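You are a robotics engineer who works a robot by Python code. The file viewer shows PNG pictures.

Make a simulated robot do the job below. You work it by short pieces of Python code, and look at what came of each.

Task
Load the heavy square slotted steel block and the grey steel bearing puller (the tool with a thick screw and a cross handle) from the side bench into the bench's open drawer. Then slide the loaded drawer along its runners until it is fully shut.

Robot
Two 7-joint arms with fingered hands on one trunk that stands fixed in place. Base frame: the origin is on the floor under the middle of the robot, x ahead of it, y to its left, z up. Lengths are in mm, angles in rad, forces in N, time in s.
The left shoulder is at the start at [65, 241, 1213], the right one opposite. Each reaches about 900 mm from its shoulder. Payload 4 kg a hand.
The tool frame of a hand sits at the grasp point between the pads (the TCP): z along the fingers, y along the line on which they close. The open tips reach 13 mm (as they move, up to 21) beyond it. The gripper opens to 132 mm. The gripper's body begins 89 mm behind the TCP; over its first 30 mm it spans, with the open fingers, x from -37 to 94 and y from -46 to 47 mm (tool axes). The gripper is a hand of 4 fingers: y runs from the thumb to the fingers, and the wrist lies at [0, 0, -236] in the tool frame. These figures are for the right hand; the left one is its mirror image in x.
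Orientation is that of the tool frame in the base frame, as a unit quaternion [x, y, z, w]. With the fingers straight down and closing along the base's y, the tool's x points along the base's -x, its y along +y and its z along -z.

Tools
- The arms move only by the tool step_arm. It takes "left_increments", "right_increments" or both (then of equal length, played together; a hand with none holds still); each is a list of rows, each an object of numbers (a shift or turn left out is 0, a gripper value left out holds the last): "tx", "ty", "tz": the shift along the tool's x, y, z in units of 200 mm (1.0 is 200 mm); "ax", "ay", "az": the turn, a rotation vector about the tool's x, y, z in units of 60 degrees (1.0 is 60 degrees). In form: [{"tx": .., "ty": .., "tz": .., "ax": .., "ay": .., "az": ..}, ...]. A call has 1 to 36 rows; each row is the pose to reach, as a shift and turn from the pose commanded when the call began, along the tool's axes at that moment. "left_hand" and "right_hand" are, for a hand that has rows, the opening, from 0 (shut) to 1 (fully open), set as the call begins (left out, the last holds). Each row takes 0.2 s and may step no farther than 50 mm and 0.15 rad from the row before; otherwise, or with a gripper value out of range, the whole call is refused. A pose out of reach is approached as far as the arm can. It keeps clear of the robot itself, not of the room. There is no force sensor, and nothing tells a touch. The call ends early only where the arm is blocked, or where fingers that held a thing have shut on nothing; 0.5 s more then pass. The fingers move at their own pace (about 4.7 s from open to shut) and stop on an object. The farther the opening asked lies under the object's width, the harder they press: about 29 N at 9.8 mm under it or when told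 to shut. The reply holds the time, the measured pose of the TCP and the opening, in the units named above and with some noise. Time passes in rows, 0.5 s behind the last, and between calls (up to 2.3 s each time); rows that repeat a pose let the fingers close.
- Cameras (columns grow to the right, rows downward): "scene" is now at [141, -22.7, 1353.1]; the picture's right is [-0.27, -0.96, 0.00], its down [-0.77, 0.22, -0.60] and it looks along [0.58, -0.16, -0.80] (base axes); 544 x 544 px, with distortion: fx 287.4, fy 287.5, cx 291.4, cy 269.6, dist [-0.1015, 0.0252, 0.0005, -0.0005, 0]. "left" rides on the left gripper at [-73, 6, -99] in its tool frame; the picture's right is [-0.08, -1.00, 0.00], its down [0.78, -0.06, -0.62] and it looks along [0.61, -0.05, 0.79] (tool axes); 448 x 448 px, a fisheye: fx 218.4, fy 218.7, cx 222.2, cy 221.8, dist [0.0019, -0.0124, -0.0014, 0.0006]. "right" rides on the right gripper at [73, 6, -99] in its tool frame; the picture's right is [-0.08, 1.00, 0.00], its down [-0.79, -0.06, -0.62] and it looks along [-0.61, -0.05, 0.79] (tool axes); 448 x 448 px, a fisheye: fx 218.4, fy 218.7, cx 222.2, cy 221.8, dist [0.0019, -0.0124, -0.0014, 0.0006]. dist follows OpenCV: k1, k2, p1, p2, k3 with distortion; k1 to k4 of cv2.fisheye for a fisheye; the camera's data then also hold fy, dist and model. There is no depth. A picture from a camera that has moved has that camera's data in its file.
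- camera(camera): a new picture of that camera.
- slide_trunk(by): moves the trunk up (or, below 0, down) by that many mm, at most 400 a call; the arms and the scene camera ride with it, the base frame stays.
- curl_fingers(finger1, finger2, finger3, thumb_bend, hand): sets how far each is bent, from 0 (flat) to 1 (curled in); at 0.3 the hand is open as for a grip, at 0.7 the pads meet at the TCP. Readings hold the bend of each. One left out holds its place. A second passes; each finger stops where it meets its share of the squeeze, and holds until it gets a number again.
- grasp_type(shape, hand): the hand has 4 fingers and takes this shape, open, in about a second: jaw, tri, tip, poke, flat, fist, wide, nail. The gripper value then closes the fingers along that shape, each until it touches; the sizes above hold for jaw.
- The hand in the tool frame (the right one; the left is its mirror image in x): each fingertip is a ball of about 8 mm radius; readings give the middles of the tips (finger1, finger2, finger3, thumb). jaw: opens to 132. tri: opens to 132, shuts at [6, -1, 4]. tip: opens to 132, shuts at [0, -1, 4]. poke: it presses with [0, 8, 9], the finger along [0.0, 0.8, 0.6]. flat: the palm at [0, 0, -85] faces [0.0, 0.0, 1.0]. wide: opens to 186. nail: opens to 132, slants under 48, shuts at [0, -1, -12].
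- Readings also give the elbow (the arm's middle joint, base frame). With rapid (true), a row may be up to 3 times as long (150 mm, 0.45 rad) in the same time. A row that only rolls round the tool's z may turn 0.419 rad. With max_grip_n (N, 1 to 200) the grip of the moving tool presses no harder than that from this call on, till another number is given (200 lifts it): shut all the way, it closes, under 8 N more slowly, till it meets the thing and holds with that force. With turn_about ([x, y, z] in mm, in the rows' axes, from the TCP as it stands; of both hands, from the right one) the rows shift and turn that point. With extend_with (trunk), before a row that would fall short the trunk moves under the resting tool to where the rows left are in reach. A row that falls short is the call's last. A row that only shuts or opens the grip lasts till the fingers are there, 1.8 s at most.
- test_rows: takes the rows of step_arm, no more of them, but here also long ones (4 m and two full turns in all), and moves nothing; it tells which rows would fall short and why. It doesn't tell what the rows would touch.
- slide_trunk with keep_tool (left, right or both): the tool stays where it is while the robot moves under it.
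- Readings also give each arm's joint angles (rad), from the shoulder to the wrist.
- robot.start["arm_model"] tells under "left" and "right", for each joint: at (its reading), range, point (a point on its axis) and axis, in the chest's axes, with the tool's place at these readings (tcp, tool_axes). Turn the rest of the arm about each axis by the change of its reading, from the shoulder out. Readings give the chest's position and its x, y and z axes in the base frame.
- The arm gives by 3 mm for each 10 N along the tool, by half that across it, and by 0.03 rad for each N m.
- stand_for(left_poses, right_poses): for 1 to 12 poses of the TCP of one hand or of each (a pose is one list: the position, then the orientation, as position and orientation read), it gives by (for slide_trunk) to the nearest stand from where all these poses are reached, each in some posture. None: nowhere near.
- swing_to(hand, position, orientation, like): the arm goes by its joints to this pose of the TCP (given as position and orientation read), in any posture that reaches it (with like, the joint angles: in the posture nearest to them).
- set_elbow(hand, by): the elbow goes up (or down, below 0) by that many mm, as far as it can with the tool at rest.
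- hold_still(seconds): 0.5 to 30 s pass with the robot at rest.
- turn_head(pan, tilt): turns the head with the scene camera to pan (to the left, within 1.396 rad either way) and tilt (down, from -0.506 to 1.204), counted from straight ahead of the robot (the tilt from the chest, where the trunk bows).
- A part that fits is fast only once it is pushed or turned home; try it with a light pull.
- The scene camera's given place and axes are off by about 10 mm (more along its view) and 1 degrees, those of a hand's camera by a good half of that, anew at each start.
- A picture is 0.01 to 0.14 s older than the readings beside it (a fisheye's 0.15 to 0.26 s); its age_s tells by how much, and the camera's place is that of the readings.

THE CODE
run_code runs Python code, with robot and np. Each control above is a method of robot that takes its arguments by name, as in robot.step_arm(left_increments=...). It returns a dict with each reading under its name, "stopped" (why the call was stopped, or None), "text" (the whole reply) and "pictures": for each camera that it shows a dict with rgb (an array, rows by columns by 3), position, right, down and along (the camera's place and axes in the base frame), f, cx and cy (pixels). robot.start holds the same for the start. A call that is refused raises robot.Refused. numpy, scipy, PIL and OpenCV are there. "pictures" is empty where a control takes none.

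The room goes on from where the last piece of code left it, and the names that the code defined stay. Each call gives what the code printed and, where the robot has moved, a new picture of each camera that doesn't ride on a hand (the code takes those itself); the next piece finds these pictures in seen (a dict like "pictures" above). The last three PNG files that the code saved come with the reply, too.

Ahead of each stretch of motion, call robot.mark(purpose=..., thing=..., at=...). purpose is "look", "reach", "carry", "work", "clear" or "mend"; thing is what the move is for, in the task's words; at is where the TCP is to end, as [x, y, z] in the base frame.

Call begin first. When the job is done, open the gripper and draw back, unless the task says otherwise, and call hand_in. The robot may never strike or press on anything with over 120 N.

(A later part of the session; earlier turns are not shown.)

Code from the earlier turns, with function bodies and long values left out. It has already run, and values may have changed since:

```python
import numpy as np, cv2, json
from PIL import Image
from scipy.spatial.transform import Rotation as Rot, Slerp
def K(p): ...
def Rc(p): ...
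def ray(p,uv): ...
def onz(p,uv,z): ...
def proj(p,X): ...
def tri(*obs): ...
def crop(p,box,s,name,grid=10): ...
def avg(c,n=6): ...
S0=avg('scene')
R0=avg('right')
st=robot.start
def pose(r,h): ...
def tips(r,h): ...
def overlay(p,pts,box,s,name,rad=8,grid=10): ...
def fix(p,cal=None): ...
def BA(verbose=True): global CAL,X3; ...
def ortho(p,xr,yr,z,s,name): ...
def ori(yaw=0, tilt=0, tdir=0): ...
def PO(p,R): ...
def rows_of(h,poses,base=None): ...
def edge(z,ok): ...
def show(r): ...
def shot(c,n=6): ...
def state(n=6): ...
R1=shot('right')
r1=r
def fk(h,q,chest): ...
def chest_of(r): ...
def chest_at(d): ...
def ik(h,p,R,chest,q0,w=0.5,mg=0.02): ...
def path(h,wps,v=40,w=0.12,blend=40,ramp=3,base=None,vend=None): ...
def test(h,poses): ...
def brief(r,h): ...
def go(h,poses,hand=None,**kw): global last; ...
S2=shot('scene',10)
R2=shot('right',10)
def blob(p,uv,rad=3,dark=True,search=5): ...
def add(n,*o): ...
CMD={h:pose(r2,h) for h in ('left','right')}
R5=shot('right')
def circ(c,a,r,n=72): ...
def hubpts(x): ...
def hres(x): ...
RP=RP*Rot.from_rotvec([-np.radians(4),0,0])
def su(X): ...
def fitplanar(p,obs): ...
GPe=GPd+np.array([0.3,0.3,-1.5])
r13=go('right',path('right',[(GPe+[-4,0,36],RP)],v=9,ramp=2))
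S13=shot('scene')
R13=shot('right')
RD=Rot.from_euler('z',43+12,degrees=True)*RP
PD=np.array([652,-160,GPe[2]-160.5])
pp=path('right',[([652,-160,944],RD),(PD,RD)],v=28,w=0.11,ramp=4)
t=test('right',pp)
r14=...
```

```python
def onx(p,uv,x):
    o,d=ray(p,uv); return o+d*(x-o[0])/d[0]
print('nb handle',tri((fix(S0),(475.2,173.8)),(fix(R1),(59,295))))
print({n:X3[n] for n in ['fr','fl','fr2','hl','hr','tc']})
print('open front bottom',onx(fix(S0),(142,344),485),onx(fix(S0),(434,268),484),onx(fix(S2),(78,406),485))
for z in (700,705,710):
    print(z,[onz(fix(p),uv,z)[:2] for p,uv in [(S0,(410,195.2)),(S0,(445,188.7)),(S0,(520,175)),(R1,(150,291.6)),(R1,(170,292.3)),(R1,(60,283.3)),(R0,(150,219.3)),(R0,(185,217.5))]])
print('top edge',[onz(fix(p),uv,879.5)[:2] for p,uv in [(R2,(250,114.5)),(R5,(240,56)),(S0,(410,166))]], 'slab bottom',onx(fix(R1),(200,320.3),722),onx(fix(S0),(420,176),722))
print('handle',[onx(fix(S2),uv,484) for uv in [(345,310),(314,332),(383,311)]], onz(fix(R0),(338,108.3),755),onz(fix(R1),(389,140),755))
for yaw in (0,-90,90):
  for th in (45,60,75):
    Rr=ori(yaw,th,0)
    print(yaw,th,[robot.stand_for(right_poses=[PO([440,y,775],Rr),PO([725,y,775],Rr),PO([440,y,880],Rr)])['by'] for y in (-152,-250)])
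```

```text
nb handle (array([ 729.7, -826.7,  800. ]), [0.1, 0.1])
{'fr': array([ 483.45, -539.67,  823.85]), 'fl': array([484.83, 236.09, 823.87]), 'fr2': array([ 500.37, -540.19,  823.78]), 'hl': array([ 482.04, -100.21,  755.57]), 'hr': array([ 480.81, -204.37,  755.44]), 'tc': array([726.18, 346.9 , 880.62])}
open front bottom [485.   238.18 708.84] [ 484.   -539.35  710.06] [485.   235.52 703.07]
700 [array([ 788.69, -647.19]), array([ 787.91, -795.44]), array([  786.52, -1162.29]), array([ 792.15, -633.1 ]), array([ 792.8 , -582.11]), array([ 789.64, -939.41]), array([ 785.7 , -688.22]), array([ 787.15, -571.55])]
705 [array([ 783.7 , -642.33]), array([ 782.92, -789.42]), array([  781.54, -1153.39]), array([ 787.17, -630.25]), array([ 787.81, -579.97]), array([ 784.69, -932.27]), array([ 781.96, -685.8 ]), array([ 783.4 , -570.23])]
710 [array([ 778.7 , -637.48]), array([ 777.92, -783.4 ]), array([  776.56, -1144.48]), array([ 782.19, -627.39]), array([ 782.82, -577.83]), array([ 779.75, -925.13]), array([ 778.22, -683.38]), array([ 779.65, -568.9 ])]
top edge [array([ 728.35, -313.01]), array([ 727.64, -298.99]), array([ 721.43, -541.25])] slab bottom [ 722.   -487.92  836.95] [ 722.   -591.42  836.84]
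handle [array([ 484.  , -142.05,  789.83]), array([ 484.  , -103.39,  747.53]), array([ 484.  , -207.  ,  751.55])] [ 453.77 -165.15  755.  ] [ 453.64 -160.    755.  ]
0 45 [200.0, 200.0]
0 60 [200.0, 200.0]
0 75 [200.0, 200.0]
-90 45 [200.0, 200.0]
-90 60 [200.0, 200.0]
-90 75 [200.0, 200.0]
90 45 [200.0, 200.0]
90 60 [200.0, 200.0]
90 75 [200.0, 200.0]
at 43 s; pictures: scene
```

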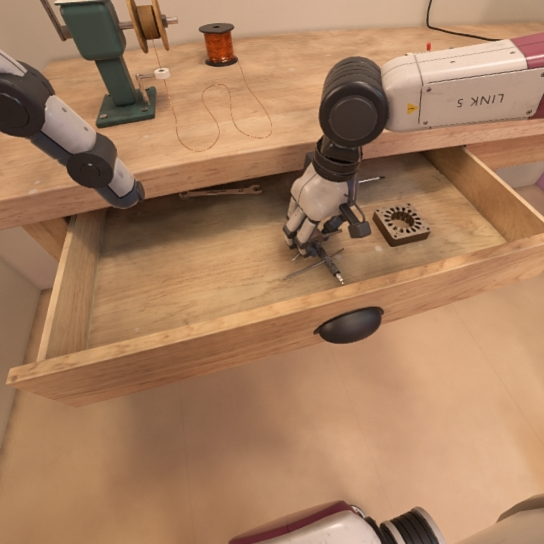

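```python
ch0=chest_of(st); ch1=chest_of(r1); ch2=chest_of(r14)
q=np.array(r14['right_joint angles'])
q,e=ik('right',np.array([650,-160,790.]),RD,ch2,q)
q,e=ik('right',np.array([650,-160,880.]),RD,ch1,q); print(q,e)
qs,e=ik('right',np.array([650,-160,990.]),RD,ch0,q); print(qs,e)
for yaw in (0,45,90,-90):
    q=qs.copy(); print('yaw',yaw)
    RU=ori(yaw,72,0)
    for p,R in path('right',[([440,-265,875],ori(yaw*0.7,50,0)),([445,-265,752],RU),([765,-265,752],RU)],base=(np.array([650,-160,990.]),RD))[1::2]:
        q,e=ik('right',p,R,ch0,q); print(p.round(),q,round(e,1),fk('right',q,ch0)[2][3].round())
```

```text
[2.17 0.6  1.17 1.6  1.79 1.2  2.29] 0.0001955160420361647
[1.9  0.46 1.13 1.29 1.9  1.2  2.09] 0.0002038975140164279
yaw 0
[ 629. -171.  978.] [1.9  0.58 1.15 1.5  1.74 1.13 2.26] 0.0 [ 360. -404. 1282.]
[ 572. -199.  947.] [1.87 0.81 1.12 1.95 1.26 1.02 2.68] 0.0 [ 316. -471. 1262.]
[ 508. -231.  912.] [1.52 1.06 1.3  2.3  0.65 1.16 2.98] 0.0 [ 254. -527. 1186.]
[ 456. -257.  871.] [0.56 1.17 1.96 2.44 0.01 1.23 2.98] 0.0 [ 150. -547. 1081.]
[ 443. -265.  805.] [-0.16  0.93  2.46  2.23 -0.6   0.93  2.98] 0.0 [  38. -504.  993.]
[ 475. -265.  758.] [-0.18  0.7   2.55  1.98 -0.81  0.74  2.98] 14.7 [  23. -450.  943.]
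[ 548. -265.  752.] [-0.01  0.62  2.55  1.78 -0.78  0.62  2.98] 8.1 [  70. -427.  925.]
[ 627. -265.  752.] [ 0.18  0.53  2.55  1.54 -0.77  0.5   2.98] 0.1 [ 128. -398.  914.]
[ 706. -265.  752.] [ 0.39  0.41  2.54  1.25 -0.73  0.38  2.94] 0.0 [ 194. -363.  919.]
[ 758. -265.  752.] [ 0.55  0.32  2.55  1.   -0.79  0.28  2.98] 1.2 [ 242. -334.  934.]
yaw 45
[ 630. -170.  979.] [1.89 0.56 1.15 1.49 1.74 1.15 2.2 ] 0.0 [ 362. -399. 1283.]
[ 577. -196.  950.] [1.87 0.76 1.13 1.91 1.3  1.08 2.48] 0.0 [ 326. -459. 1265.]
[ 518. -226.  918.] [1.81 0.93 1.01 2.25 0.76 1.11 2.75] 0.0 [ 288. -502. 1240.]
[ 464. -253.  884.] [1.62 1.07 0.88 2.44 0.14 1.23 2.89] 0.0 [ 248. -531. 1193.]
[ 442. -265.  832.] [ 1.31  1.05  0.83  2.35 -0.4   1.36  2.98] 0.0 [ 239. -527. 1135.]
[ 452. -265.  773.] [ 0.95  0.96  1.02  2.06 -0.73  1.38  2.98] 0.0 [ 224. -507. 1065.]
[ 507. -265.  752.] [ 0.83  0.9   1.22  1.85 -0.79  1.24  2.96] 0.0 [ 221. -492. 1039.]
[ 586. -265.  752.] [ 0.83  0.83  1.41  1.66 -0.73  1.03  2.92] 0.0 [ 236. -475. 1029.]
[ 666. -265.  752.] [ 0.91  0.71  1.43  1.41 -0.66  0.87  2.94] 0.0 [ 272. -443. 1028.]
[ 738. -265.  752.] [ 0.86  0.56  1.67  1.1  -0.72  0.62  2.88] 0.0 [ 287. -399. 1005.]
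[ 765. -265.  752.] [ 0.88  0.49  1.7   0.95 -0.77  0.54  2.92] 0.0 [ 300. -375. 1003.]
yaw 90
[ 636. -167.  982.] [1.9  0.52 1.14 1.43 1.78 1.17 2.14] 0.0 [ 367. -388. 1286.]
[ 597. -186.  961.] [1.9  0.66 1.13 1.75 1.47 1.12 2.26] 0.0 [ 345. -430. 1278.]
[ 555. -208.  938.] [1.87 0.79 1.07 2.04 1.11 1.13 2.37] 0.0 [ 321. -465. 1264.]
[ 513. -229.  915.] [1.83 0.9  0.97 2.28 0.71 1.17 2.45] 0.0 [ 296. -494. 1244.]
[ 470. -250.  892.] [1.73 1.01 0.83 2.43 0.26 1.24 2.46] 0.0 [ 267. -519. 1214.]
[ 444. -263.  859.] [ 1.57  1.03  0.69  2.43 -0.19  1.33  2.45] 0.0 [ 257. -525. 1179.]
[ 443. -265.  812.] [ 1.37  0.89  0.64  2.27 -0.47  1.48  2.46] 0.0 [ 279. -497. 1133.]
[ 452. -265.  768.] [ 1.23  0.76  0.61  2.04 -0.62  1.57  2.46] 0.0 [ 294. -465. 1090.]
[ 506. -265.  752.] [ 1.24  0.68  0.62  1.85 -0.59  1.49  2.49] 0.0 [ 312. -443. 1087.]
[ 585. -265.  752.] [ 1.32  0.6   0.63  1.66 -0.48  1.31  2.56] 0.0 [ 337. -419. 1103.]
[ 665. -265.  752.] [ 1.37  0.47  0.59  1.41 -0.39  1.12  2.66] 0.0 [ 361. -382. 1110.]
[ 738. -265.  752.] [ 1.32  0.39  0.68  1.1  -0.39  0.88  2.68] 0.0 [ 366. -355. 1092.]
[ 765. -265.  752.] [ 1.28  0.35  0.71  0.94 -0.41  0.78  2.71] 0.0 [ 366. -340. 1081.]
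yaw -90
[ 639. -166.  984.] [1.92 0.52 1.09 1.4  1.87 1.12 2.21] 0.0 [ 366. -388. 1291.]
[ 609. -181.  967.] [2.01 0.64 0.95 1.68 1.74 0.9  2.54] 0.0 [ 339. -427. 1307.]
[ 575. -197.  949.] [1.97 0.82 0.98 1.93 1.38 0.83 2.98] 0.0 [ 308. -474. 1283.]
[ 542. -214.  931.] [0.81 0.91 2.3  2.14 0.86 1.39 2.98] 0.0 [ 234. -499. 1062.]
[ 508. -231.  912.] [0.49 0.9  2.55 2.23 0.7  1.37 2.98] 29.1 [ 181. -500. 1020.]
[ 474. -248.  894.] [0.37 1.14 2.55 2.2  0.89 0.98 2.98] 78.9 [ 136. -546. 1072.]
[ 448. -261.  870.] [0.13 1.37 2.55 2.13 1.12 0.41 2.98] 111.8 [  95. -574. 1130.]
[ 442. -265.  829.] [ 0.24  1.14  2.04  2.33  2.69 -1.09  1.28] 0.0 [ 107. -542. 1052.]
[ 445. -265.  782.] [ 0.1   1.02  2.06  2.12  2.32 -1.    1.65] 0.0 [  86. -519. 1012.]
[ 479. -265.  755.] [ 0.12  0.9   2.08  1.91  2.18 -0.94  1.85] 0.0 [  94. -494.  982.]
[ 553. -265.  752.] [ 0.27  0.81  2.11  1.75  2.27 -0.82  1.81] 0.0 [ 132. -472.  968.]
[ 631. -265.  752.] [ 0.32  0.64  2.3   1.53  2.35 -0.61  1.64] 0.0 [ 158. -428.  941.]
[ 708. -265.  752.] [ 0.56  0.55  2.17  1.24  2.37 -0.52  1.74] 0.0 [ 226. -400.  955.]
[ 758. -265.  752.] [ 0.66  0.43  2.2   0.99  2.29 -0.4   1.78] 0.0 [ 262. -363.  960.]
at 43 s; pictures: none, as the robot has not moved
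```

```python
UP=PD-RD.apply([0,0,50])
robot.mark(purpose='clear',thing='grey steel bearing puller',at=UP.round().tolist())
r=go('right',[CMD['right']]*3,hand=0.47); ft=np.array(r['right_fingertips']); print(ft)
if ft[1,1]-ft[3,1]>68 and ft[0,1]>24:
    r15=go('right',path('right',[(UP,RD)],v=20,ramp=2))
S15=shot('scene');R15=shot('right')
Image.fromarray(R15['rgb']).resize((896,896),Image.LANCZOS).save('a.png')
crop(S15,(230,170,450,330),5,'b.png')
```

```text
t 44.8 stopped None | pos [ 651.  -157.4  743.6] err [-1.    2.6  -1.15] rot err deg [-0.46  0.07  0.08] | grip 62.2 [0.51, 0.51, 0.51, 0.51] | q [2.395, 0.721, 1.22, 1.883, 1.616, 1.194, 2.494] elbow [468.6, -447.8, 1050.8] chest [178.1, -0.3, 1013.3]
 tips [[621.1, -123.2, 738.3], [643.3, -119.4, 741.9], [665.5, -113.9, 744.2], [659.8, -196.9, 736.2]]
[[ 22.7  39.3   5.7]
 [ -0.1  38.5   4.7]
 [-23.1  39.3   5.3]
 [  0.4 -40.9   4.2]]
t 46.3 stopped None | pos [ 647.1 -163.3  793.4] err [ 0.32  1.38 -0.86] rot err deg [-0.46  0.07  0.08] | grip 62.2 [0.51, 0.51, 0.51, 0.51] | q [2.48, 0.75, 1.258, 1.906, 1.702, 1.271, 2.473] elbow [458.3, -454.7, 1075.1] chest [178.1, -0.3, 1013.3]
 tips [[617.2, -129.1, 788.1], [639.4, -125.3, 791.7], [661.6, -119.8, 794.0], [655.9, -202.8, 786.0]]
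at 46 s; pictures: scene, a.png, b.png
```

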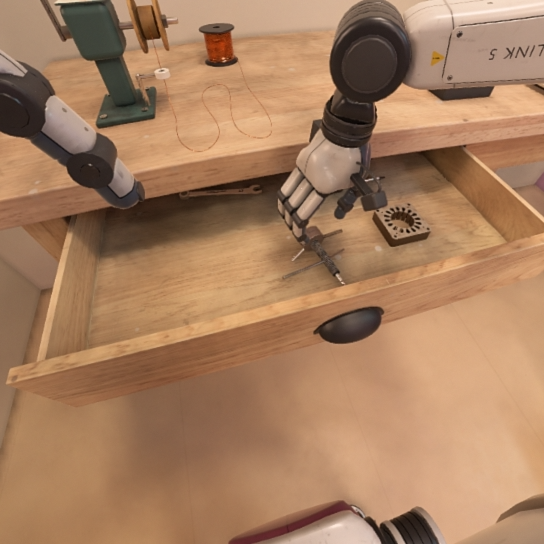

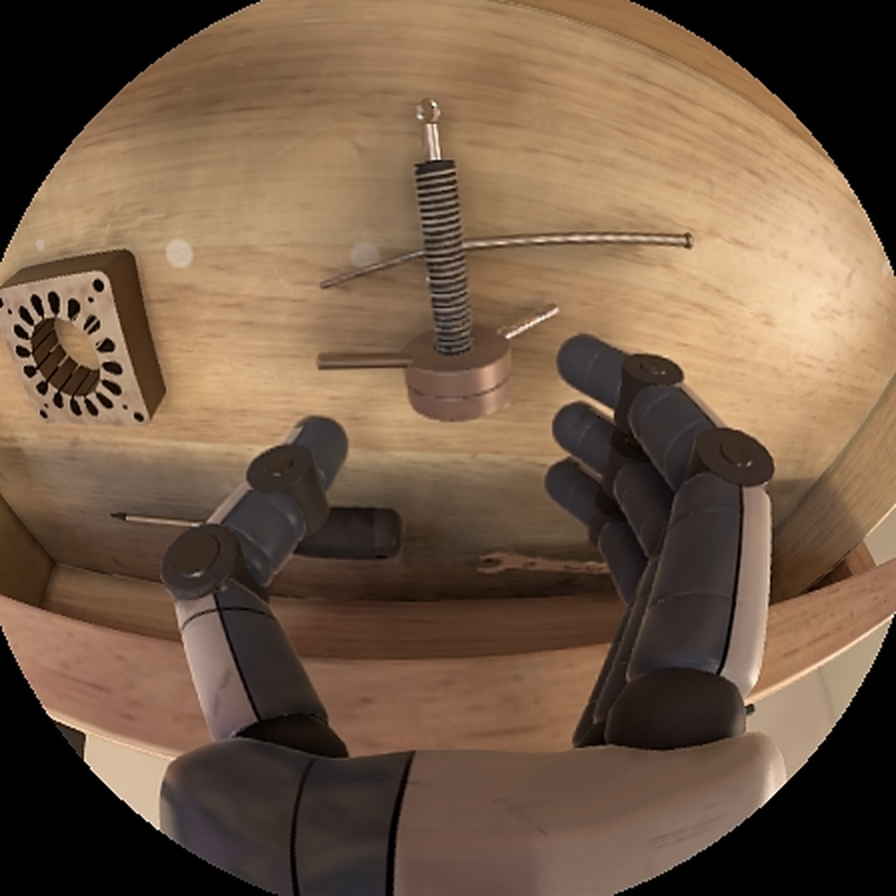

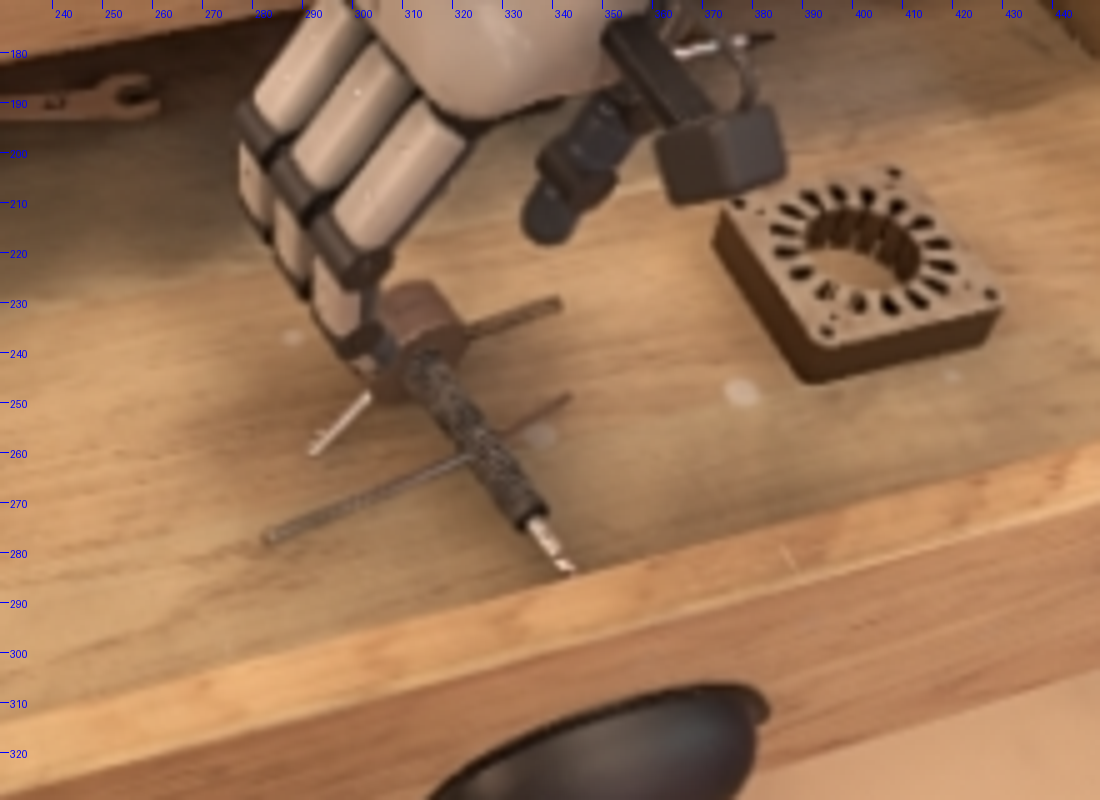

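```python
robot.mark(purpose='reach',thing="bench's open drawer",at=[455,-250,755])
r16=robot.slide_trunk(by=185,keep_tool='left'); print(r16['text'])
CMD={h:pose(r16,h) for h in ('left','right')}
RU=ori(90,80,0)
wps=[([440,-250,880],ori(65,52,0)),([450,-250,755],RU)]
pp=path('right',wps,v=38,w=0.13); print(len(pp),test('right',pp+[([775,-250,755],RU)]))
```

```text
time: 49.7
left_position: [482.4, 99.0, 1020.1]
left_orientation: [0.0, 1.0, 0.0, -0.001]
left_grip_width: 131.9
left_shape: jaw
left_bend: [0.3, 0.3, 0.3, 0.3]
left_fingertips: [[-22.9, 74.2, 5.8], [0.1, 74.2, 5.2], [23.3, 74.1, 5.3], [0.1, -76.4, 4.2]]
left_joint angles: [2.187, 0.473, 1.079, 1.874, -1.161, -1.239, 2.782]
left_elbow: [350.7, 373.9, 1348.8]
right_position: [646.6, -163.9, 978.6]
right_orientation: [-0.108, 0.992, 0.043, 0.056]
right_grip_width: 62.2
right_shape: jaw
right_bend: [0.51, 0.51, 0.51, 0.51]
right_fingertips: [[22.7, 39.3, 5.7], [-0.1, 38.5, 4.7], [-23.1, 39.3, 5.3], [0.4, -40.9, 4.2]]
right_joint angles: [2.012, 0.454, 0.99, 1.344, 2.005, 1.122, 2.08]
right_elbow: [373.6, -368.9, 1297.7]
trunk travel left (down, up): [-210.0, 141.0]
chest position: [50.1, 0.2, 1200.9]
chest axes: [[0.9969, 0.0, -0.0792], [0.0, 1.0, -0.0001], [0.0792, 0.0001, 0.9969]]
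head pan, tilt: [-0.276, 0.929]
18 right hand would fall short: row 11 (row 11: joint 4 at its end (1 is at the shoulder); short by 11.0 mm and 0.07 rad; another posture of the arm reaches the last pose; with extend_with the robot looks for a place from which the rows are in reach)
right fingertips at the last pose, as now bent (base frame): [[773.0, -273.0, 715.0], [772.0, -250.0, 715.0], [772.0, -227.0, 715.0], [785.0, -250.0, 794.0]]
at 50 s; pictures: scene
```

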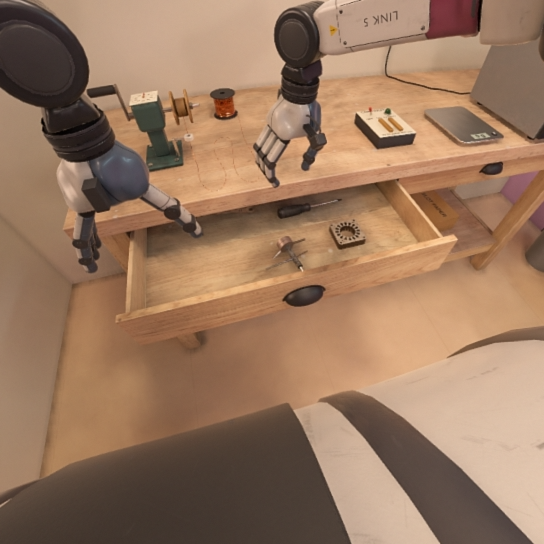

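```python
def handpts(op):
    y=op/2+9; P_=[]
    for x in (-33,0,33):
        P_+=[(x,y+10,14),(x,y+26,-15),(x,max(y+32,48),-45),(x,50,-89),(x,50,-140)]
    P_+=[(0,-y-10,14),(0,-y-26,-15),(0,-y-36,-45),(0,-48,-89),(0,-50,-140)]
    for yy in (-20,30): P_+=[(94,yy,-85),(94,yy,-119)]
    for a in np.linspace(0,6.28,8): P_+=[(55*np.cos(a),55*np.sin(a),-180),(60*np.cos(a),60*np.sin(a),-250)]
    return np.array(P_,float)
def boxd(Pn,lo,hi): return np.linalg.norm(np.maximum(np.maximum(np.array(lo)-Pn,Pn-np.array(hi)),0),axis=1).min()
RU=ori(90,82,0); PS=np.array([452,-255,755.])
for via in [([435,-255,868],ori(80,70,0)),([438,-255,872],ori(80,74,0))]:
    pp=path('right',[via,(PS,RU)],v=36,w=0.135); 
    print(len(pp),test('right',pp+[([775,-255,755],RU)]))
    print([round(boxd(p+R.apply(handpts(max(62-5*i,12))),(483,-540,700),(502,237,824))) for i,(p,R) in enumerate(pp)])
print('end',boxd(np.array([772,-255,755])+RU.apply(handpts(12)),(722,-1500,830),(1300,350,880)))
```

```text
19 every row is in reach
right fingertips at the last pose, as now bent (base frame): [[775.0, -278.0, 715.0], [774.0, -255.0, 715.0], [774.0, -232.0, 715.0], [784.0, -255.0, 795.0]]
[170, 159, 143, 122, 104, 87, 72, 59, 50, 41, 35, 33, 36, 34, 34, 19, 16, 14, 14]
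19 every row is in reach
right fingertips at the last pose, as now bent (base frame): [[775.0, -278.0, 715.0], [774.0, -255.0, 715.0], [774.0, -232.0, 715.0], [784.0, -255.0, 795.0]]
[170, 159, 142, 122, 104, 88, 73, 61, 51, 43, 37, 33, 34, 32, 31, 19, 16, 14, 14]
end 18.233538950976936
at 50 s; pictures: scene
```

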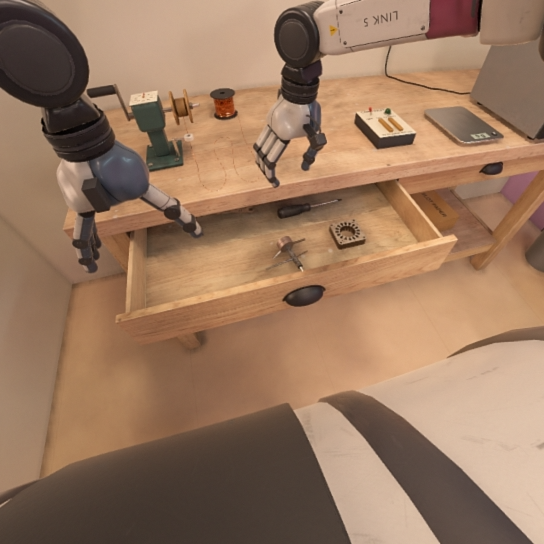

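```python
S16=shot('scene')
RU=ori(90,84,0); PS=np.array([452,-255,752.])
pp=path('right',[([438,-255,872],ori(80,74,0)),(PS,RU)],v=36,w=0.135)
t=test('right',pp+[([775,-255,752],RU)]); print(t)
if t.startswith('every'):
    robot.mark(purpose='reach',thing="bench's open drawer",at=PS.tolist())
    r17=go('right',pp,hand=0.1); print(r17['right_fingertips'])
    S17=shot('scene');R17=shot('right')
    Image.fromarray(R17['rgb']).resize((896,896),Image.LANCZOS).save('a.png')
    crop(S17,(230,170,480,370),4,'b.png')
```

```text
every row is in reach
right fingertips at the last pose, as now bent (base frame): [[776.0, -278.0, 712.0], [775.0, -255.0, 713.0], [775.0, -232.0, 713.0], [783.0, -255.0, 792.0]]
t 54.0 stopped None | pos [ 450.4 -254.5  753.7] err [-1.6  0.5  1.7] rot err deg [-0.13 -0.06  0.05] | grip 12.4 [0.66, 0.66, 0.66, 0.66] | q [1.056, 0.695, 0.684, 1.864, -0.85, 1.775, 2.417] elbow [287.7, -442.8, 1020.2] chest [51.2, -0.1, 1199.2]
 tips [[453.5, -277.6, 739.3], [454.8, -254.1, 738.3], [453.4, -231.8, 739.1], [454.6, -254.3, 769.0]]
[[23.1, 14.0, 4.6], [-0.4, 14.8, 6.0], [-22.7, 14.2, 4.6], [-0.2, -15.7, 2.5]]
at 54 s; pictures: scene, a.png, b.png
```

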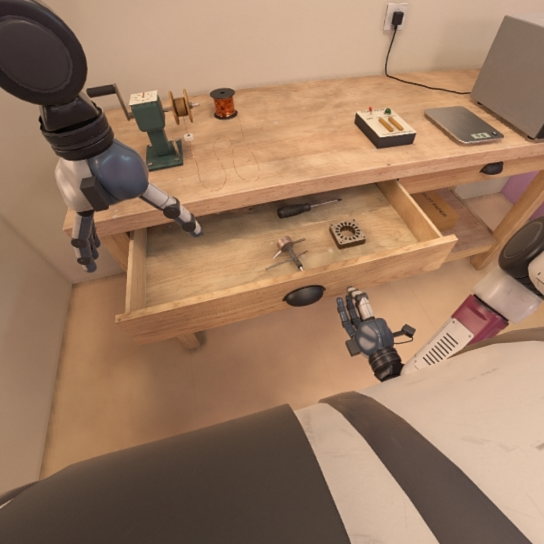

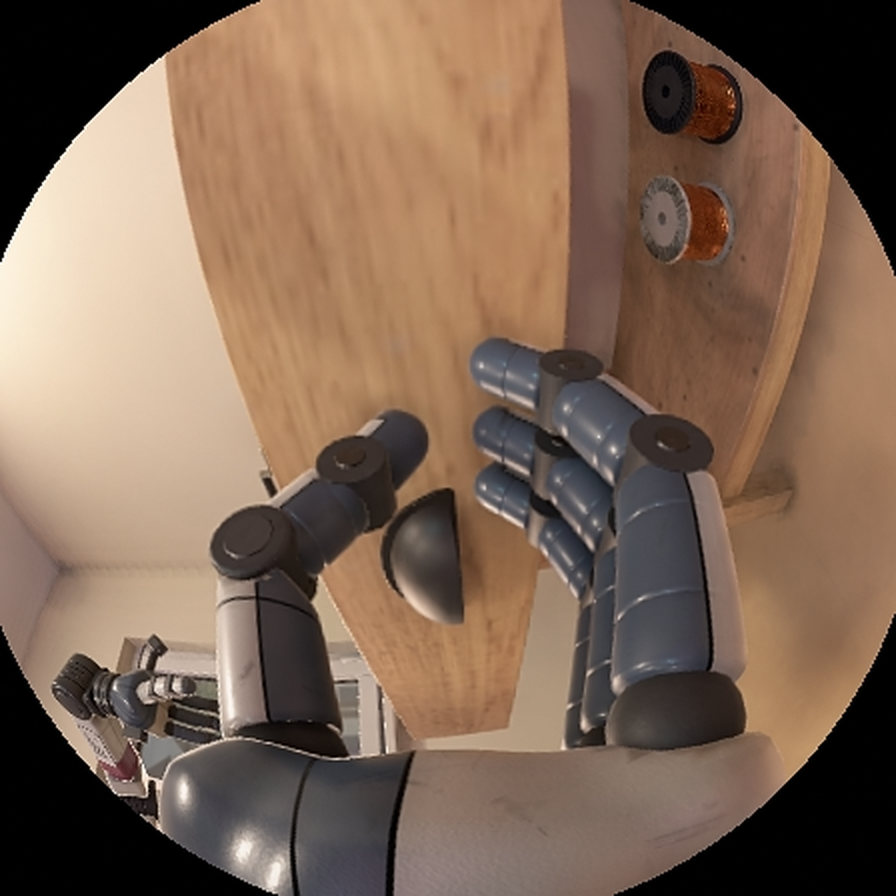

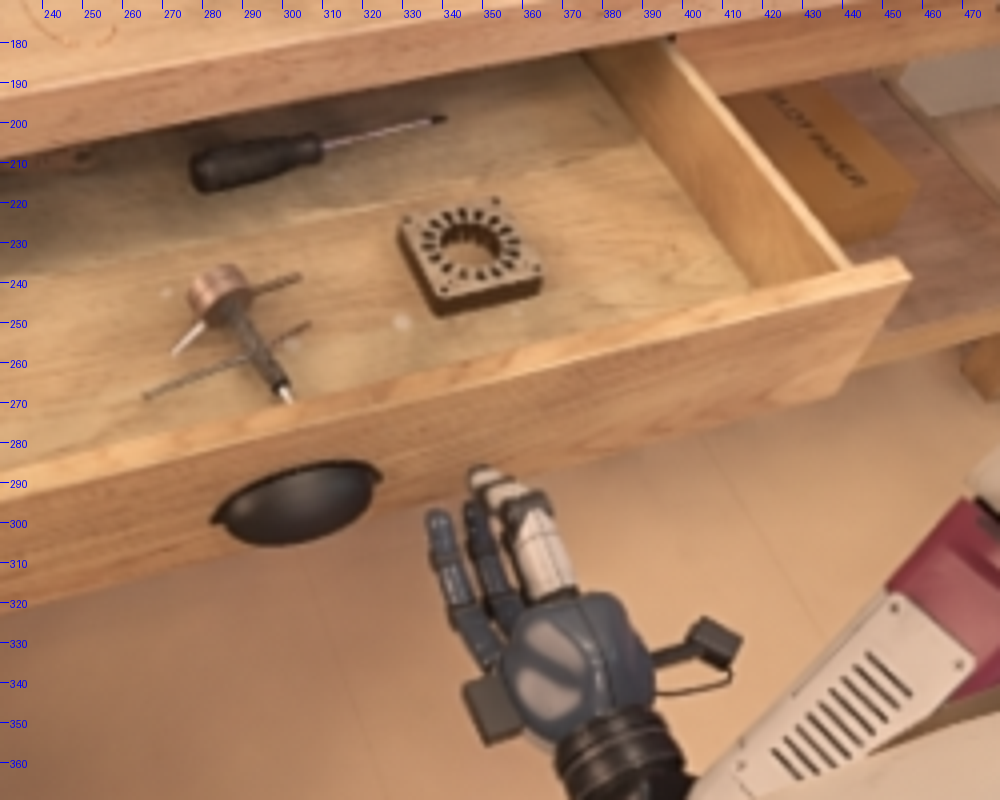

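```python
steps=[4,6,6,5,5,7,9,11]+[13]*16+[11,9,7,5]
xs=PS[0]+np.cumsum(steps); print(xs[-1],len(xs))
robot.mark(purpose='work',thing='loaded drawer',at=[772,-255,752])
r18=go('right',[(np.array([x,-255,752.]),RU) for x in xs]); print(r18['right_fingertips'])
S18=shot('scene',10);R18=shot('right',10)
Image.fromarray(R18['rgb']).resize((896,896),Image.LANCZOS).save('a.png')
crop(S18,(80,140,480,290),3,'b.png',20)
crop(S18,(340,165,440,220),10,'c.png',10)
```

```text
745.0 28
t 60.0 stopped None | pos [ 739.7 -253.7  752. ] err [-5.3  1.3  0. ] rot err deg [-0.02 -0.17  0.05] | grip 11.9 [0.66, 0.66, 0.66, 0.67] | q [1.199, 0.407, 0.85, 1.026, -0.618, 1.054, 2.686] elbow [353.9, -354.5, 1035.7] chest [50.8, -0.1, 1198.4]
 tips [[742.9, -276.8, 737.6], [744.1, -253.3, 736.7], [742.7, -231.0, 737.4], [745.3, -253.3, 767.3]]
[[23.1, 14.0, 4.6], [-0.4, 14.8, 6.0], [-22.7, 14.2, 4.6], [-0.4, -15.8, 4.0]]
at 60 s; pictures: scene, a.png, b.png, c.png
```

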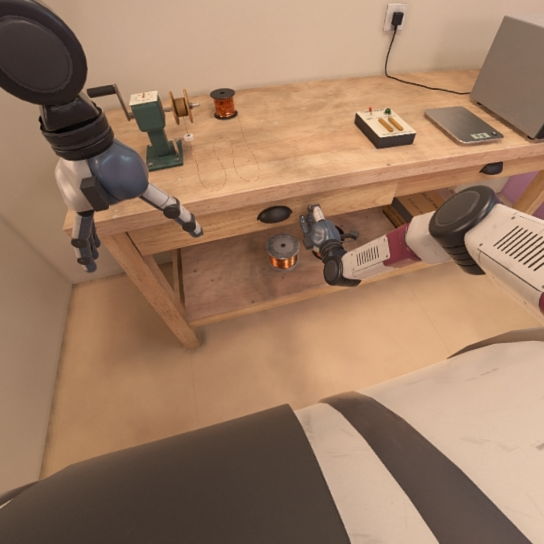

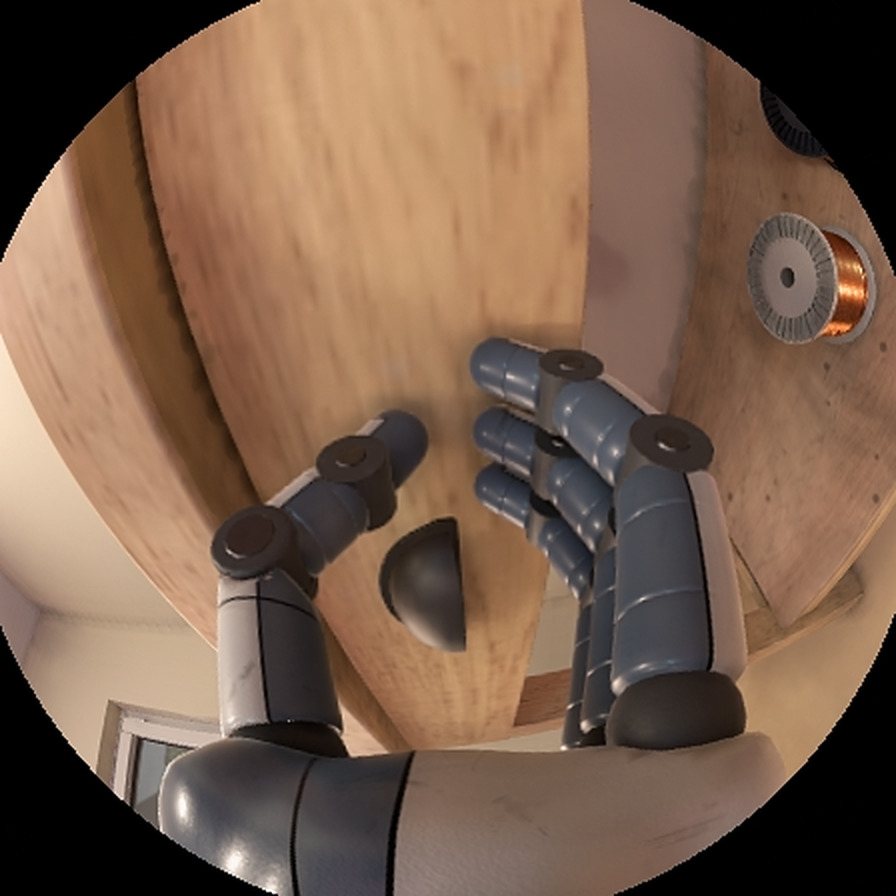

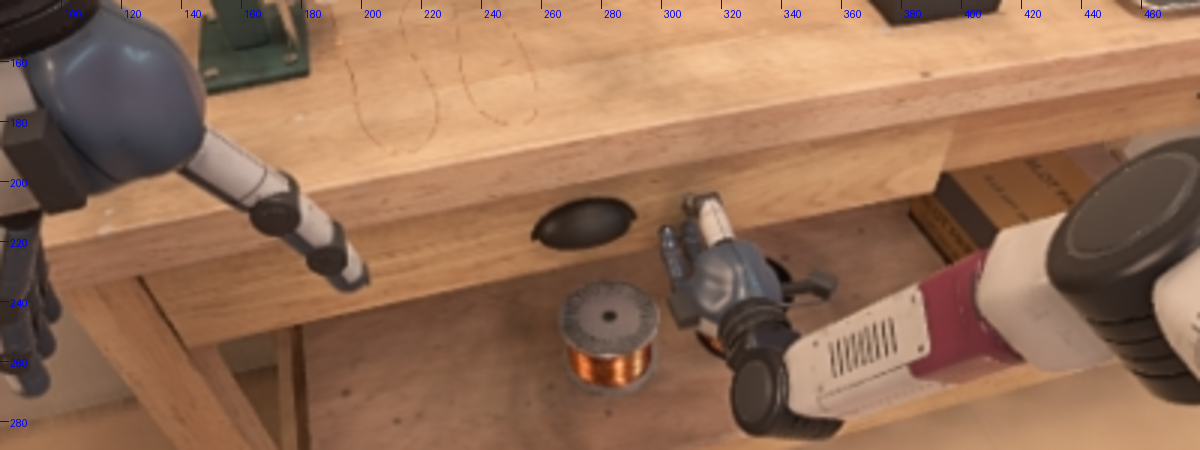

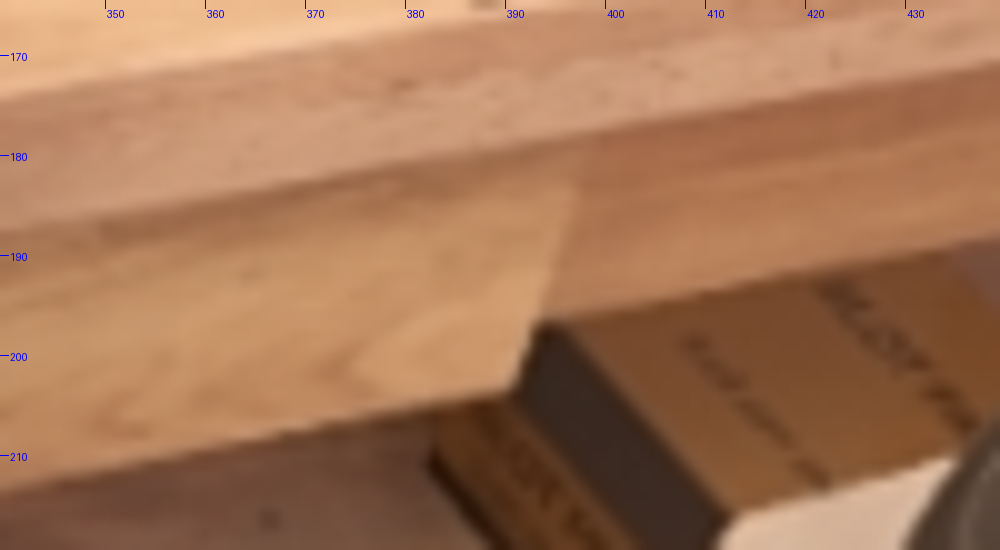

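```python
def edge_x(p,y0,y1,z=709,xr=(735,800)):
    xs=np.arange(xr[0],xr[1],0.25); ys=np.linspace(y0,y1,40)
    G=np.stack([*np.meshgrid(xs,ys,indexing='ij'),np.full((len(xs),len(ys)),z)],-1)
    uv=proj(fix(p),G.reshape(-1,3)).reshape(len(xs),len(ys),2).astype(np.float32)
    g=cv2.remap(p['rgb'].astype(np.float32).mean(2),uv[...,0],uv[...,1],cv2.INTER_CUBIC).mean(1)
    from scipy.ndimage import gaussian_filter1d
    d=gaussian_filter1d(g,6,order=1); return float(xs[d.argmax()])
for yy in [(50,0),(-50,-100),(-400,-450),(-460,-500),(-505,-535),(-570,-600),(-600,-640),(-650,-720)]: print(yy,edge_x(S18,*yy))
print('open',[edge_x(S17,*yy,xr=(465,505)) for yy in [(50,0),(-400,-450)]])
```

```text
(50, 0) 754.5
(-50, -100) 754.5
(-400, -450) 752.75
(-460, -500) 752.75
(-505, -535) 752.0
(-570, -600) 779.5
(-600, -640) 779.25
(-650, -720) 779.5
open [482.0, 496.5]
at 60 s; pictures: none, as the robot has not moved
```

```python
xs=745+np.cumsum([3,5,6,6,5,3,2,1.5]); print(xs)
robot.mark(purpose='work',thing='loaded drawer',at=[776,-255,752])
r19=go('right',[(np.array([x,-255,752.]),RU) for x in xs]); print(r19['right_fingertips'])
S19=shot('scene',10);R19=shot('right',10)
for yy in [(50,0),(-50,-100),(-400,-450),(-460,-500),(-505,-535),(-570,-600),(-600,-640),(-650,-720)]: print(yy,edge_x(S19,*yy))
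Image.fromarray(R19['rgb']).resize((896,896),Image.LANCZOS).save('a.png')
crop(S19,(80,140,480,290),3,'b.png',20)
crop(S19,(340,165,440,220),10,'c.png',10)
```

```text
[748.  753.  759.  765.  770.  773.  775.  776.5]
t 61.8 stopped None | pos [ 768.  -253.8  751.5] err [-8.5  1.2 -0.5] rot err deg [ 0.32 -0.18  0.16] | grip 13.0 [0.66, 0.66, 0.66, 0.66] | q [1.175, 0.335, 0.855, 0.846, -0.628, 0.958, 2.751] elbow [356.3, -334.2, 1025.0] chest [48.8, 0.5, 1198.0]
 tips [[771.3, -276.8, 737.0], [772.5, -253.3, 736.2], [771.1, -231.0, 737.0], [772.4, -253.8, 766.8]]
[[23.1, 14.0, 4.6], [-0.4, 14.8, 6.0], [-22.7, 14.2, 4.6], [0.0, -15.7, 2.9]]
(50, 0) 781.5
(-50, -100) 780.75
(-400, -450) 780.5
(-460, -500) 779.5
(-505, -535) 779.25
(-570, -600) 780.0
(-600, -640) 779.25
(-650, -720) 779.75
at 62 s; pictures: scene, a.png, b.png, c.png
```

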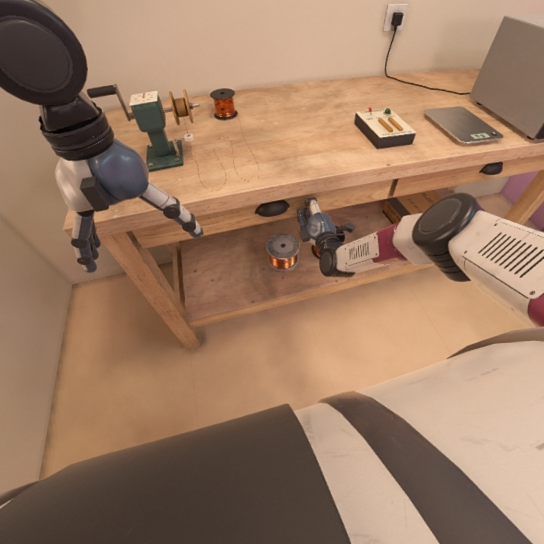

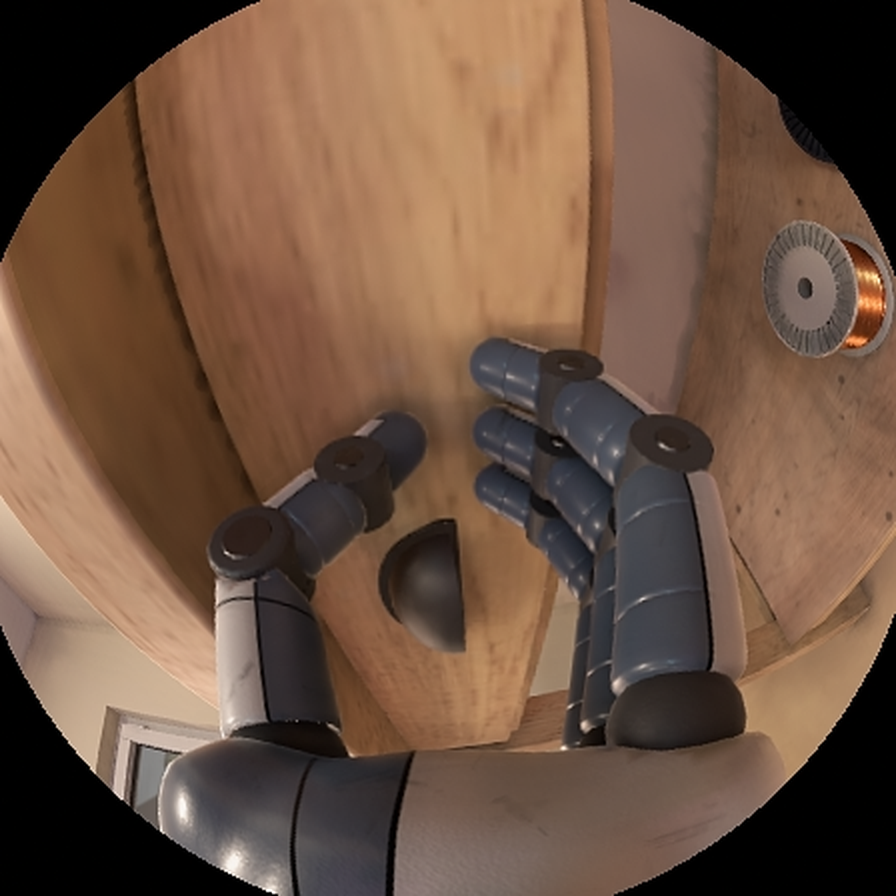

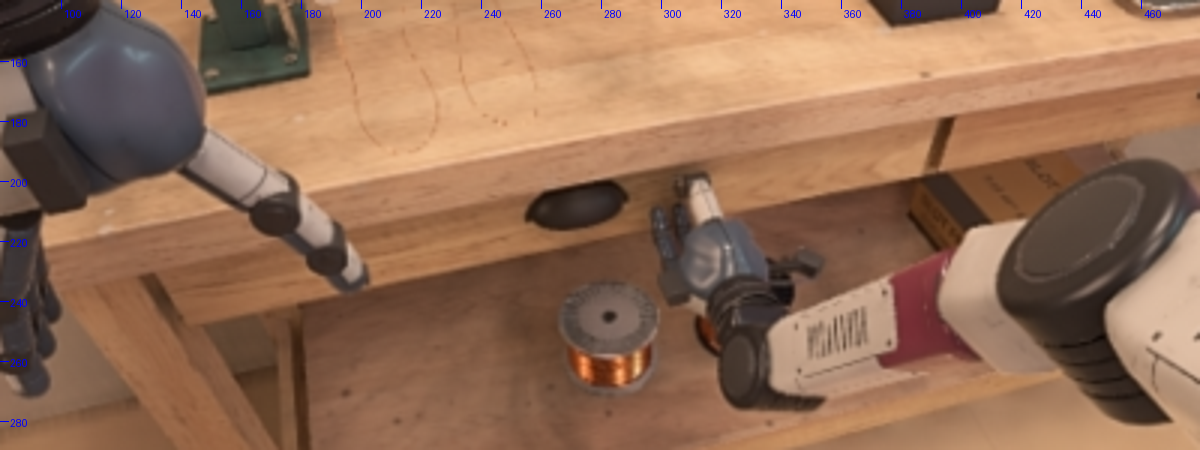

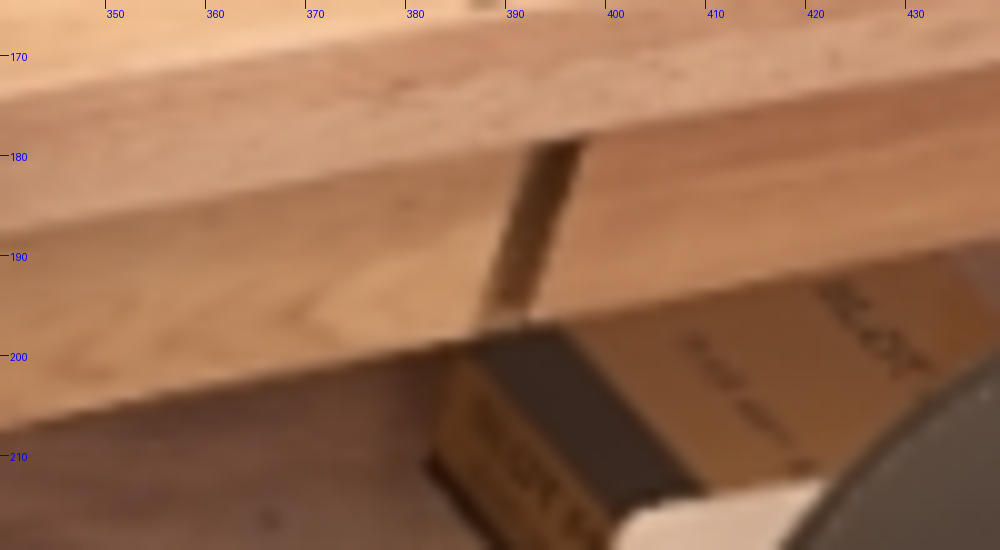

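```python
END=np.array([600,-265,742.])
pp=path('right',[(END,RU)],v=38,ramp=2); t=test('right',pp); print(t)
if t.startswith('every'):
    robot.mark(purpose='clear',thing='loaded drawer',at=END.tolist())
    r20=go('right',pp,hand=1.0)
S20=shot('scene',10);R20=shot('right',6)
for yy in [(50,0),(-50,-100),(-400,-450),(-460,-500),(-505,-535),(-570,-600),(-600,-640),(-650,-720)]: print(yy,edge_x(S20,*yy))
Image.fromarray(R20['rgb']).resize((896,896),Image.LANCZOS).save('a.png')
a=crop(S0,(80,60,544,290),3,'b.png',0); b=crop(S20,(80,60,544,290),3,'b.png',0)
im=Image.new('RGB',(a.width,a.height*2)); im.paste(a,(0,0)); im.paste(b,(0,a.height)); im.save('b.png')
```

```text
every row is in reach
right fingertips at the last pose, as now bent (base frame): [[603.0, -288.0, 727.0], [603.0, -265.0, 727.0], [603.0, -242.0, 727.0], [604.0, -265.0, 757.0]]
t 63.6 stopped None | pos [ 601.  -263.9  742.5] err [1.  1.1 0.5] rot err deg [0.04 0.11 0.01] | grip 131.4 [0.3, 0.3, 0.3, 0.3] | q [1.175, 0.604, 0.777, 1.52, -0.693, 1.419, 2.555] elbow [327.1, -418.0, 1039.4] chest [50.0, -0.0, 1199.2]
 tips [[598.3, -287.3, 668.9], [598.4, -263.1, 668.6], [598.3, -240.9, 668.5], [612.3, -263.7, 817.7]]
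(50, 0) 781.5
(-50, -100) 780.75
(-400, -450) 780.25
(-460, -500) 779.5
(-505, -535) 779.5
(-570, -600) 779.75
(-600, -640) 779.75
(-650, -720) 779.5
at 64 s; pictures: scene, a.png, b.png
```

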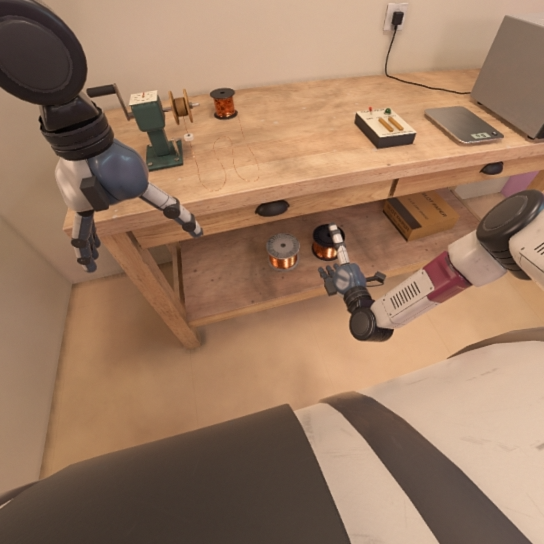

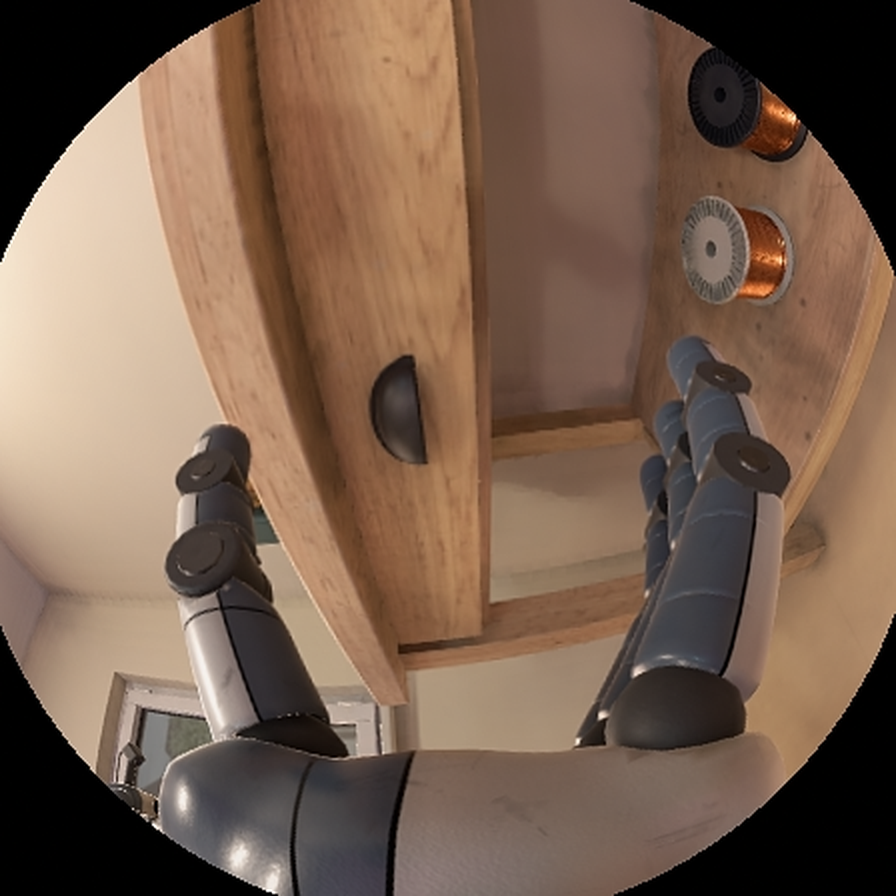

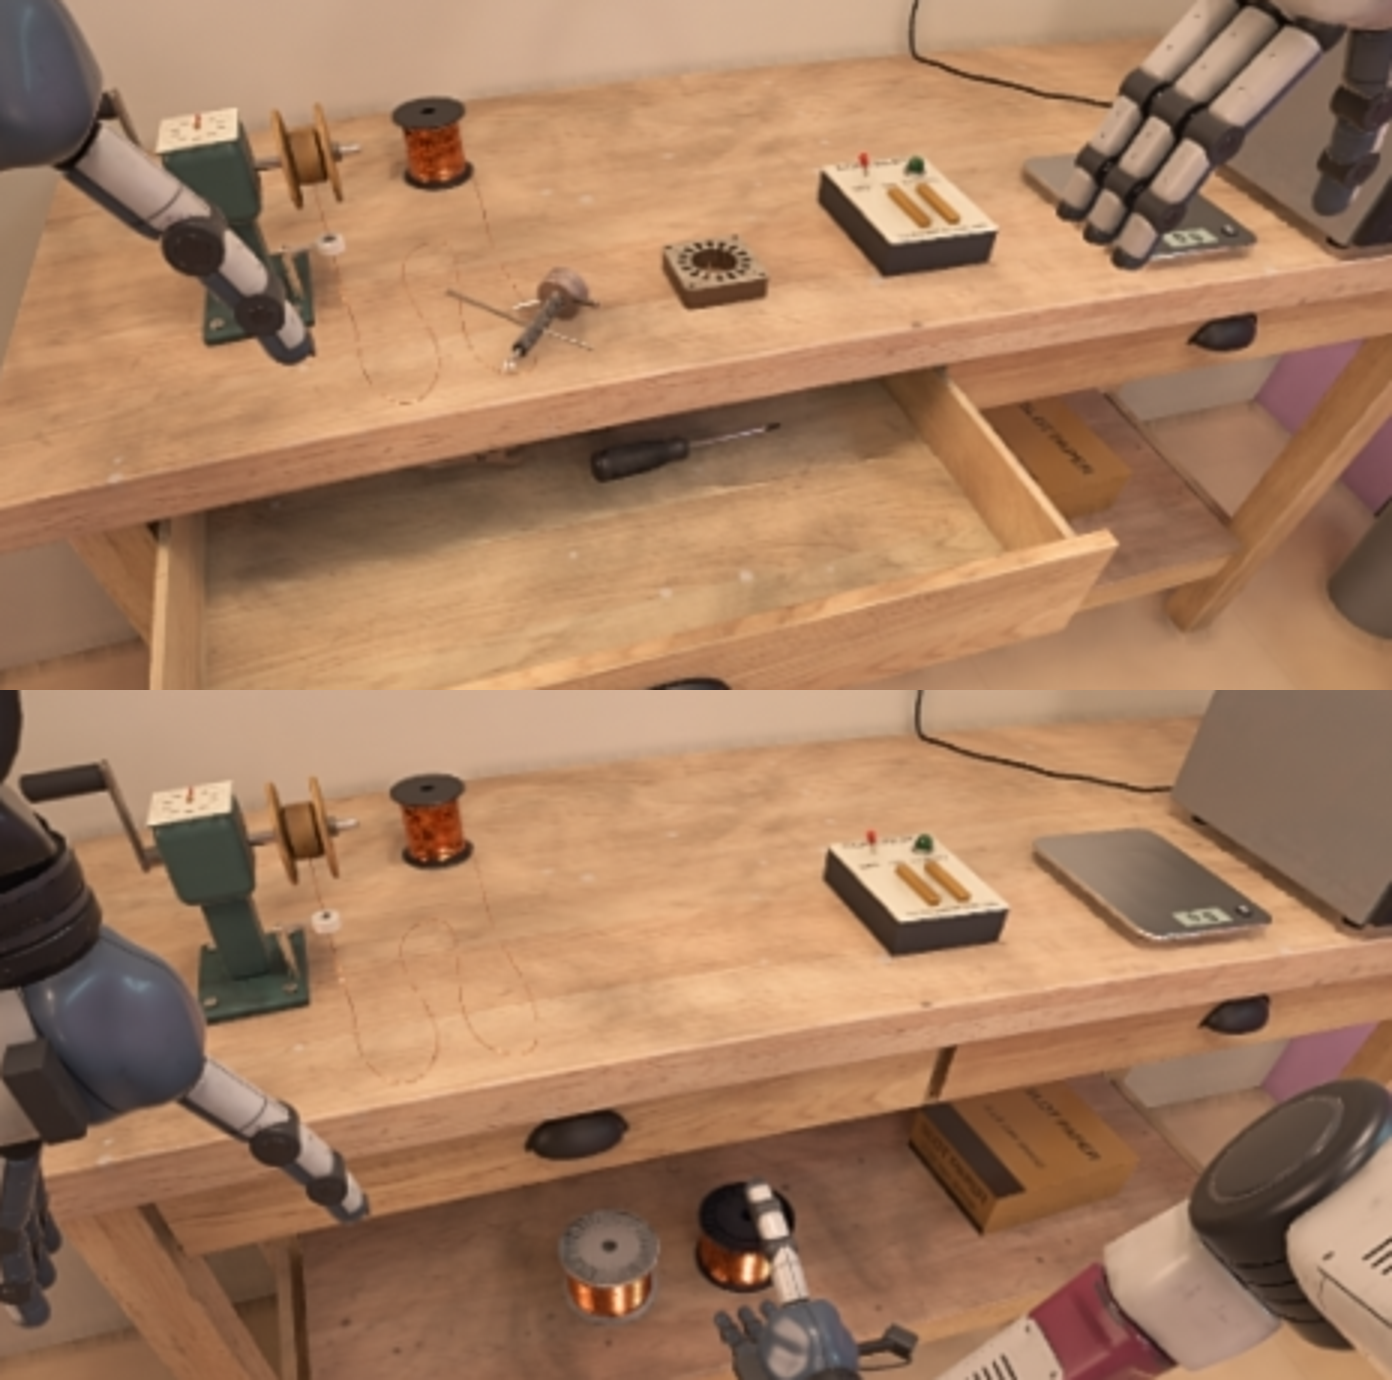

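Request:
hand_in()

```text
Handed in.
```

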